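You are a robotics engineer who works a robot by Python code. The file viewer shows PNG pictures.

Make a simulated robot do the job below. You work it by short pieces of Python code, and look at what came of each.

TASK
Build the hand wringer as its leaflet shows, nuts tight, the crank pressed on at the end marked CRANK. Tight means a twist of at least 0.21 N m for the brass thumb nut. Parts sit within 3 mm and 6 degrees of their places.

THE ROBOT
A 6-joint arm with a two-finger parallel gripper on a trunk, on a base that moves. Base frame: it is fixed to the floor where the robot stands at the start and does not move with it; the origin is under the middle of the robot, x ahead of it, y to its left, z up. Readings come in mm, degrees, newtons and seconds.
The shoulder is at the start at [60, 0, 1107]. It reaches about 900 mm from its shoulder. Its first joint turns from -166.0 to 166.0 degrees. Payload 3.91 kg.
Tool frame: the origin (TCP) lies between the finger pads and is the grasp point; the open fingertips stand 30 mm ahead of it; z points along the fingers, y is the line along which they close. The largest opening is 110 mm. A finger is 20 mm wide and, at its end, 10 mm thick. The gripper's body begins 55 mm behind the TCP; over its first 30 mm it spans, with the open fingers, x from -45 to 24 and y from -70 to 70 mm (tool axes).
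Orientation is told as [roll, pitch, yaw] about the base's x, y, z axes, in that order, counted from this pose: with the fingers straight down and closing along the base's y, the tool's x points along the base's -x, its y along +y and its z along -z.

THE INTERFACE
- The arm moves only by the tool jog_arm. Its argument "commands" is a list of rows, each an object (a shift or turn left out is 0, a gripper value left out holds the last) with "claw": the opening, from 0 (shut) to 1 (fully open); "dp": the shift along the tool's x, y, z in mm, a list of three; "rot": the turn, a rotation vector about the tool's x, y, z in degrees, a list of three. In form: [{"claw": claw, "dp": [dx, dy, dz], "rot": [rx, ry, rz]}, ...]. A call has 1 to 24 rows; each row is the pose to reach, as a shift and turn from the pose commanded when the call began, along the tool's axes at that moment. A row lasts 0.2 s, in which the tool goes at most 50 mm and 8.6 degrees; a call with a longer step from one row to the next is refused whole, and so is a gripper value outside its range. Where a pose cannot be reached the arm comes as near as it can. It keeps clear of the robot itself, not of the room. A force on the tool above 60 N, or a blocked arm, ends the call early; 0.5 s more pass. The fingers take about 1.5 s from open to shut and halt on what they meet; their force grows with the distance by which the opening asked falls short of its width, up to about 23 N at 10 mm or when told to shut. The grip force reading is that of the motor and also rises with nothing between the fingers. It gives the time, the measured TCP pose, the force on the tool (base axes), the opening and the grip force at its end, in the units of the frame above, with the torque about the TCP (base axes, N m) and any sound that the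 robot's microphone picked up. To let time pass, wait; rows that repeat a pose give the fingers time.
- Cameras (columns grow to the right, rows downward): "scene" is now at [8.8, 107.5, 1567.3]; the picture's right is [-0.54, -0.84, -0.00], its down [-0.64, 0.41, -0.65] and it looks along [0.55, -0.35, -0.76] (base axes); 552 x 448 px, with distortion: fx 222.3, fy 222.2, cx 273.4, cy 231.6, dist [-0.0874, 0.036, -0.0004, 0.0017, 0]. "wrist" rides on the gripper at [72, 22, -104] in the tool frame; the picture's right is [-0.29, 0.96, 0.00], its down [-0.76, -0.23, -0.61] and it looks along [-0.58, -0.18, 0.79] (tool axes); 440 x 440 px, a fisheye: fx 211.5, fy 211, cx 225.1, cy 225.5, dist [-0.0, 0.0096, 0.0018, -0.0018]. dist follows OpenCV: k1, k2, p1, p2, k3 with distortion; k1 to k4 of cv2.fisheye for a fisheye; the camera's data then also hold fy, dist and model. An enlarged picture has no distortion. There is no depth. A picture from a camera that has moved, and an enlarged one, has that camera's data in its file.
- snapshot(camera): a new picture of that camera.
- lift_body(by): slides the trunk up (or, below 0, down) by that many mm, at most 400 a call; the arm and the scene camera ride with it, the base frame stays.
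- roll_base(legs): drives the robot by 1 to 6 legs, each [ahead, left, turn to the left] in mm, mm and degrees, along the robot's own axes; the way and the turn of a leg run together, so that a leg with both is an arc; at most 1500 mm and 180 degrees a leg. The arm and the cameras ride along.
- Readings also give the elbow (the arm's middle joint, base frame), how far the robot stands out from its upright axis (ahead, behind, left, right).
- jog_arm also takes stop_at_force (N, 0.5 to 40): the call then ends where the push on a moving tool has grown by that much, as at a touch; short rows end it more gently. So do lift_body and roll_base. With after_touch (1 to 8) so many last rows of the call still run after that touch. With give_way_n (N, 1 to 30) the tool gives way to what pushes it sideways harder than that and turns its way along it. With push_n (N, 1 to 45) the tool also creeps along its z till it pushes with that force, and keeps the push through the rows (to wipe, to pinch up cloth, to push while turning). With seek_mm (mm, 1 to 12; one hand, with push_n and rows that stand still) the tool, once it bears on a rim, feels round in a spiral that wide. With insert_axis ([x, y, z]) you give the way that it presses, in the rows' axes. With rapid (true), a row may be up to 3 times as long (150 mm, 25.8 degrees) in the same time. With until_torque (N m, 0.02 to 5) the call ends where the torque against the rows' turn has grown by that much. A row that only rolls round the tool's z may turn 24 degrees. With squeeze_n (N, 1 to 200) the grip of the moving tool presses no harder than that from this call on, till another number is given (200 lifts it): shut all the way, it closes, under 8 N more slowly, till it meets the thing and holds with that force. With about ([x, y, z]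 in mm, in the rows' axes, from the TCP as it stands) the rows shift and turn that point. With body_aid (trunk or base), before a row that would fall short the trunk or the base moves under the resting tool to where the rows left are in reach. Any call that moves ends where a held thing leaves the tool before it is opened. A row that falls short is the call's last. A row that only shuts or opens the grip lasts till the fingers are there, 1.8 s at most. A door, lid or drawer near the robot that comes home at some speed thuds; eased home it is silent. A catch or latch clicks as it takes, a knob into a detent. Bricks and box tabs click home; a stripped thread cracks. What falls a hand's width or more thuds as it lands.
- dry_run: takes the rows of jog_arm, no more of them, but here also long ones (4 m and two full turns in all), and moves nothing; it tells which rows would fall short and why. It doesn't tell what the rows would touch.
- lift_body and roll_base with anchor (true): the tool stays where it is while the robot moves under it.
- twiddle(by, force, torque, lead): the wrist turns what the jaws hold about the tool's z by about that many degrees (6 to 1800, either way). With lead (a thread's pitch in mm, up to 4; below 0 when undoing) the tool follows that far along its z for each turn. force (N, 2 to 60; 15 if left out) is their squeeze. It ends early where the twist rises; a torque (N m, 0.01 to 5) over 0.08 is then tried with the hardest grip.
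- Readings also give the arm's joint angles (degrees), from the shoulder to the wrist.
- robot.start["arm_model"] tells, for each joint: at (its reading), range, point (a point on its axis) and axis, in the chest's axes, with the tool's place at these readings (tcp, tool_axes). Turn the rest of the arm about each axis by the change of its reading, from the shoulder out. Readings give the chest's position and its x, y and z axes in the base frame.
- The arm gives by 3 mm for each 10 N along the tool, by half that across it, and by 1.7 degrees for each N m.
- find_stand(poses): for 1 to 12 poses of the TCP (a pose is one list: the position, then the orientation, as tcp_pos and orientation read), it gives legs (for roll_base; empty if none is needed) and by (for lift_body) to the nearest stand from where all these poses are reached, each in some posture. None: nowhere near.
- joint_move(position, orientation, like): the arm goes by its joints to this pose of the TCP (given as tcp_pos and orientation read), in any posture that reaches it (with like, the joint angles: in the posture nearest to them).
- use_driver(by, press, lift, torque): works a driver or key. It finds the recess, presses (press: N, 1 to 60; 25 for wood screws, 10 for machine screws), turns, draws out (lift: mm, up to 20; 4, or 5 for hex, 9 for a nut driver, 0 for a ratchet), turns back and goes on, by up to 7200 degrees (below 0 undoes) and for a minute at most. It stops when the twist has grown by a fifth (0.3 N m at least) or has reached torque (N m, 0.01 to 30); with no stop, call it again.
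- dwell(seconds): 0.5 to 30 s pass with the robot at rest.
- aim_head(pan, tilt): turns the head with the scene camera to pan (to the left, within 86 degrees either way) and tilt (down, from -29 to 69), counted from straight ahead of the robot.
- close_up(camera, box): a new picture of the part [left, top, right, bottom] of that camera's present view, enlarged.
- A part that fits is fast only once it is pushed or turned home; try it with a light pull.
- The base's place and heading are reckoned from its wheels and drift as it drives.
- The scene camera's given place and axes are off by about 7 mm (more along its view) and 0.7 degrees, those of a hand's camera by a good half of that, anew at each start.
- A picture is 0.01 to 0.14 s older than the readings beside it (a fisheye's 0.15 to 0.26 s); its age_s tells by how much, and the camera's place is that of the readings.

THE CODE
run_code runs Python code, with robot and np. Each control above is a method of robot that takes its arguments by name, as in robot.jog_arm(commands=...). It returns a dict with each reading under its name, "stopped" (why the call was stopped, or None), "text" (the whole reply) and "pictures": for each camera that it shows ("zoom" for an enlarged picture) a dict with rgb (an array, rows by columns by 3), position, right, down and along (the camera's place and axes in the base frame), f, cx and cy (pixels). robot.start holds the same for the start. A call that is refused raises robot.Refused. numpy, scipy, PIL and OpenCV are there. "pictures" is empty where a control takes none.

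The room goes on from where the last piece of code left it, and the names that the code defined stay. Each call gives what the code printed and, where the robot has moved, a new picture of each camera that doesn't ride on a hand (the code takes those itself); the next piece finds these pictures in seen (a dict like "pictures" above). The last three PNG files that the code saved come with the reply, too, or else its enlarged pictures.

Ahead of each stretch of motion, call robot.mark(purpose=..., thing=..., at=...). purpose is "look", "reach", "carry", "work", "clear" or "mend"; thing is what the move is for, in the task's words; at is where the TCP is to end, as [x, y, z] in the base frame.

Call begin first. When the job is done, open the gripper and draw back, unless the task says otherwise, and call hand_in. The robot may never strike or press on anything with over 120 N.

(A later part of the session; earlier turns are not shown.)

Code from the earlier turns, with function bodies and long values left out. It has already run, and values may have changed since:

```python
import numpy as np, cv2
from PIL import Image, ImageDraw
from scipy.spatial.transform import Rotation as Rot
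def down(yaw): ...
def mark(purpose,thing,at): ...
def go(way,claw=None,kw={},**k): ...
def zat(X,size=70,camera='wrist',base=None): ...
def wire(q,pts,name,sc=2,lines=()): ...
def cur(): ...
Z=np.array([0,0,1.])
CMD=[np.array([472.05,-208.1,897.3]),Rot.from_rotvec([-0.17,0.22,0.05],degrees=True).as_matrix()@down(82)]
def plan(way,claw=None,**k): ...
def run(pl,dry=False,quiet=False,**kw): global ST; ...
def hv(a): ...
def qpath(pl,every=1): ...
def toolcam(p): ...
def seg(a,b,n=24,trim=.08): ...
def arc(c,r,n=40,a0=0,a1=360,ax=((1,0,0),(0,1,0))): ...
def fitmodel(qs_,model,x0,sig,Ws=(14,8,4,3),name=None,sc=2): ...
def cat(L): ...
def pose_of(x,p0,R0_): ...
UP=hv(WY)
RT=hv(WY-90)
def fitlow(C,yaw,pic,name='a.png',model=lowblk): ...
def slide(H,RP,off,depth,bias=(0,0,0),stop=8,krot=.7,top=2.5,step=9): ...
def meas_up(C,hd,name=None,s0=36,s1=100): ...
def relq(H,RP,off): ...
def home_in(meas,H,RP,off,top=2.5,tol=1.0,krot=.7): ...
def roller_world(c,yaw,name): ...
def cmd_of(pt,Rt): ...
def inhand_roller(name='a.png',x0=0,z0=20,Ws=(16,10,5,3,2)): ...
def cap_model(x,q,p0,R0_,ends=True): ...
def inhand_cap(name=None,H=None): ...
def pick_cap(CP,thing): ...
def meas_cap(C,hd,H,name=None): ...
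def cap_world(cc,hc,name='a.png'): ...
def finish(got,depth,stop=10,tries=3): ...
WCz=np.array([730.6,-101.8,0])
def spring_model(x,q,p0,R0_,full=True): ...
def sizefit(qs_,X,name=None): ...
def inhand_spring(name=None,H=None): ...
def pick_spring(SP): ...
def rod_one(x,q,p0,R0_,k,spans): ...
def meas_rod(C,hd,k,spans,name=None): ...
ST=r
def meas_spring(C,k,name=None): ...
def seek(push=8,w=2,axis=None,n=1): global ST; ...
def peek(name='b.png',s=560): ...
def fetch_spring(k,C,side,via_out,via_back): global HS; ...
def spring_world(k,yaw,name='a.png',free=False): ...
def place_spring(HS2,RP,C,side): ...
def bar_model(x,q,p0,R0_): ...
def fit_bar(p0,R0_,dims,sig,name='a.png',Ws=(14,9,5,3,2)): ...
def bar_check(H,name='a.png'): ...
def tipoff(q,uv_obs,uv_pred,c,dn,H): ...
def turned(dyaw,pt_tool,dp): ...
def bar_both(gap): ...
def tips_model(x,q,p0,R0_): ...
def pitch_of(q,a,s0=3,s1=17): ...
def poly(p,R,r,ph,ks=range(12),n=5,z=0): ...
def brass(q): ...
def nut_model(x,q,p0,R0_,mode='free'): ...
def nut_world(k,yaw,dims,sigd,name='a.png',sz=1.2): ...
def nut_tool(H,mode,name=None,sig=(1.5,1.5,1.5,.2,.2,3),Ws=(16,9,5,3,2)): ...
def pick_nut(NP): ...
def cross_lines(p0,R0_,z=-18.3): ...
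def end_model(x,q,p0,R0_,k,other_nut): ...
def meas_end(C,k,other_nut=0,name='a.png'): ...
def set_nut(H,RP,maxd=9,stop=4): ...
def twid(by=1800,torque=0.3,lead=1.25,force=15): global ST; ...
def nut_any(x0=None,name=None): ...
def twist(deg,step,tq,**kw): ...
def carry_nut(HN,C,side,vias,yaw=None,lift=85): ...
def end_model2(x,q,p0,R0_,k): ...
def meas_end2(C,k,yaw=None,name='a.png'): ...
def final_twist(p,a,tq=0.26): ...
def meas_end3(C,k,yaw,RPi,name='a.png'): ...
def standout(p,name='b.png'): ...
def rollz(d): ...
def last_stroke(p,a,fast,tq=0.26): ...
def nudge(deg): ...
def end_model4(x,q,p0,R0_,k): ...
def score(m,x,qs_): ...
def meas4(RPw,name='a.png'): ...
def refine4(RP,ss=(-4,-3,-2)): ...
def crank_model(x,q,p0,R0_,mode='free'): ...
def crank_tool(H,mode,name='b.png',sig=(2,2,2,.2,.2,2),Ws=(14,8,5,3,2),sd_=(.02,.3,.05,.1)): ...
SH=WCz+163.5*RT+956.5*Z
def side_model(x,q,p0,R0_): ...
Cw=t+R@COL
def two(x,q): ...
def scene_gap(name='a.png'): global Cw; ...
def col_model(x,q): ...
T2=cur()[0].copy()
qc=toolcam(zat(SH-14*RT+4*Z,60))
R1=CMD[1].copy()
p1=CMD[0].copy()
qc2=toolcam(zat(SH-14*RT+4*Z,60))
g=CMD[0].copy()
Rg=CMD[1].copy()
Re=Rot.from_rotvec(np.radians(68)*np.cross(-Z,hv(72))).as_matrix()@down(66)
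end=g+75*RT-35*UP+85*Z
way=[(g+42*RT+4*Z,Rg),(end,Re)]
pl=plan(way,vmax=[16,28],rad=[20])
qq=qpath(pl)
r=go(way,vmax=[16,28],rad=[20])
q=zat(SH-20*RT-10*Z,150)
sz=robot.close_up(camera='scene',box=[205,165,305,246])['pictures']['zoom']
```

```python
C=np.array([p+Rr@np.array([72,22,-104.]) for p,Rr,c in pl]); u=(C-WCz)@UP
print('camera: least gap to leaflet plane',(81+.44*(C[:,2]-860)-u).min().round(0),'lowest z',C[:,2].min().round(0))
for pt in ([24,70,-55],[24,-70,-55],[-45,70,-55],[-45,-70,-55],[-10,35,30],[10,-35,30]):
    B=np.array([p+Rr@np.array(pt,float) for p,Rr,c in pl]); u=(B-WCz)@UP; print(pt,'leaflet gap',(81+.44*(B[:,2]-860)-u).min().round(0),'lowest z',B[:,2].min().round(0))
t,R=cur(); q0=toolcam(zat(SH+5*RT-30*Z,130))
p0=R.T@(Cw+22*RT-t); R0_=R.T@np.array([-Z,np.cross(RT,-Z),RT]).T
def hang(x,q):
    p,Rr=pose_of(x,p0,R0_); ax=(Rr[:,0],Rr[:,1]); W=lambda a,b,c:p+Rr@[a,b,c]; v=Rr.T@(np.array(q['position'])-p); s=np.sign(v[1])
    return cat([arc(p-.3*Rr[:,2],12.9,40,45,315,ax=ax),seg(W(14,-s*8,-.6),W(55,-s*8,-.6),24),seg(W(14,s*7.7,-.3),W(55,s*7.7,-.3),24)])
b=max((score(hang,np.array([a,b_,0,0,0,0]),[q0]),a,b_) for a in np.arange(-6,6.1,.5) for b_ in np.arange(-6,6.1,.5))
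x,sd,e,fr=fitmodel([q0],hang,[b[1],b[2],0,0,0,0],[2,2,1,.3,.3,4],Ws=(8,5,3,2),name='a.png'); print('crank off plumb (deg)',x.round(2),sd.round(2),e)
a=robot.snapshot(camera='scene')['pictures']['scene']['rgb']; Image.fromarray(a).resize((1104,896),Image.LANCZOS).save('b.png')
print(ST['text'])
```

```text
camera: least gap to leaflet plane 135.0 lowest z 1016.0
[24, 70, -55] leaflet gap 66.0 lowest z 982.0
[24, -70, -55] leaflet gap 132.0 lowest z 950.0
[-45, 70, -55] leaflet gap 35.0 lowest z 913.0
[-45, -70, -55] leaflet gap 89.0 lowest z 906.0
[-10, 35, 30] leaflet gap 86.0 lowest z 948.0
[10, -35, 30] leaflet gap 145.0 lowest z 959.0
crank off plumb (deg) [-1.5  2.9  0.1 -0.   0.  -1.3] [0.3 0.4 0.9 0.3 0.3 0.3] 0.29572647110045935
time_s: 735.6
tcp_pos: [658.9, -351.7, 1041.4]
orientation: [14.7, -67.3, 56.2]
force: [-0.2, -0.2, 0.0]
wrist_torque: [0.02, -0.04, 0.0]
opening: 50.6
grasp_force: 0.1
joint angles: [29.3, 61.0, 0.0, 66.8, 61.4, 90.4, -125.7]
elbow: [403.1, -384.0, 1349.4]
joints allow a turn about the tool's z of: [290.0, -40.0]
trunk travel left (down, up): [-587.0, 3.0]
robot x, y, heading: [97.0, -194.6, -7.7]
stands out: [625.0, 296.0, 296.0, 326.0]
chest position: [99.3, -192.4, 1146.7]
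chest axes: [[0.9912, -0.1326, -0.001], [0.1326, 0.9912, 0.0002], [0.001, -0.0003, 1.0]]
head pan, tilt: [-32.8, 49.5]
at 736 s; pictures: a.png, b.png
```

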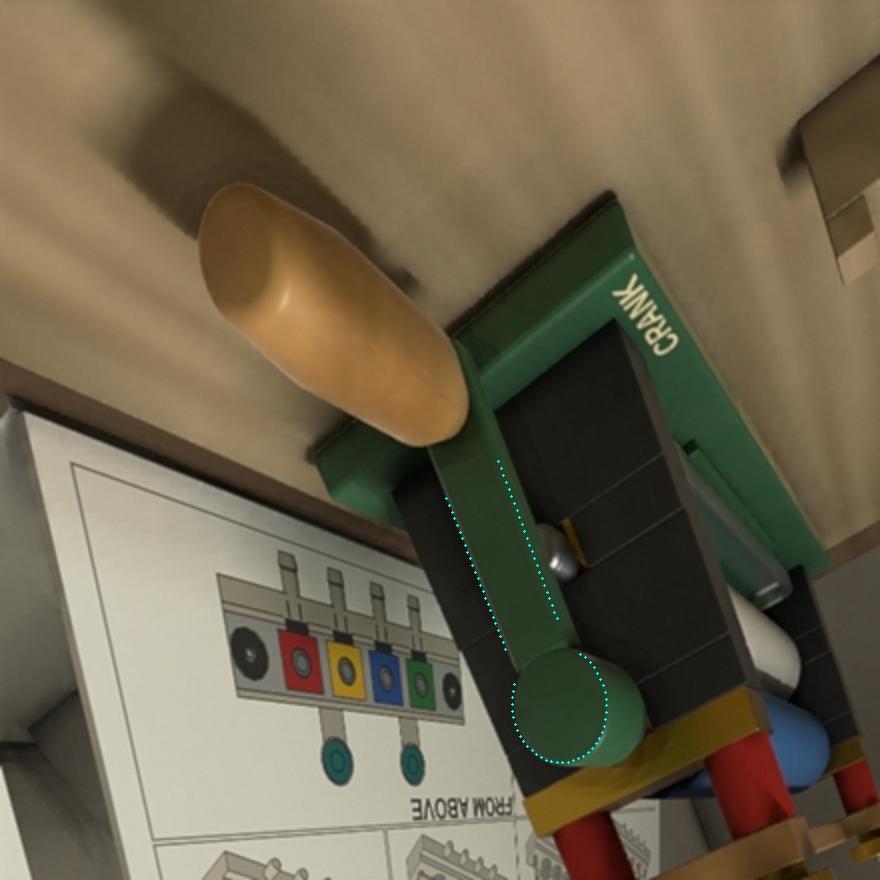

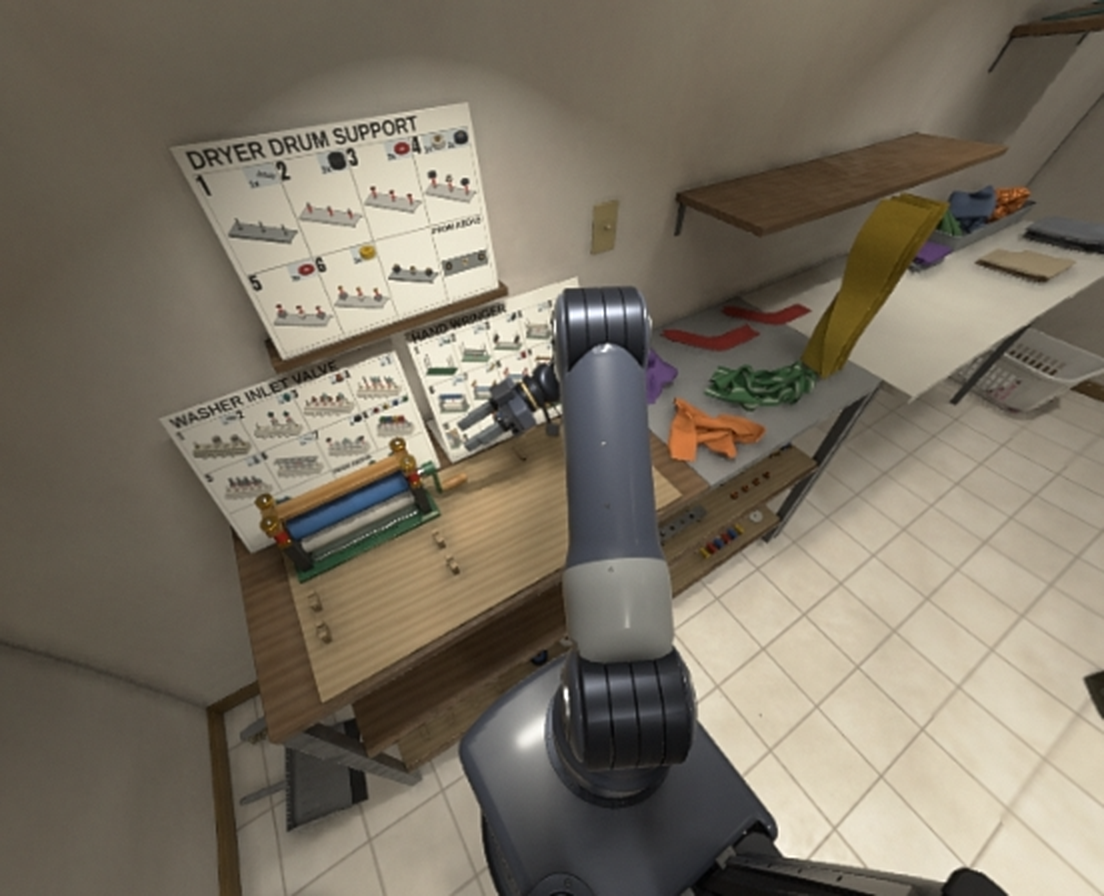

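Request:
hand_in()

```text
Handed in.
```

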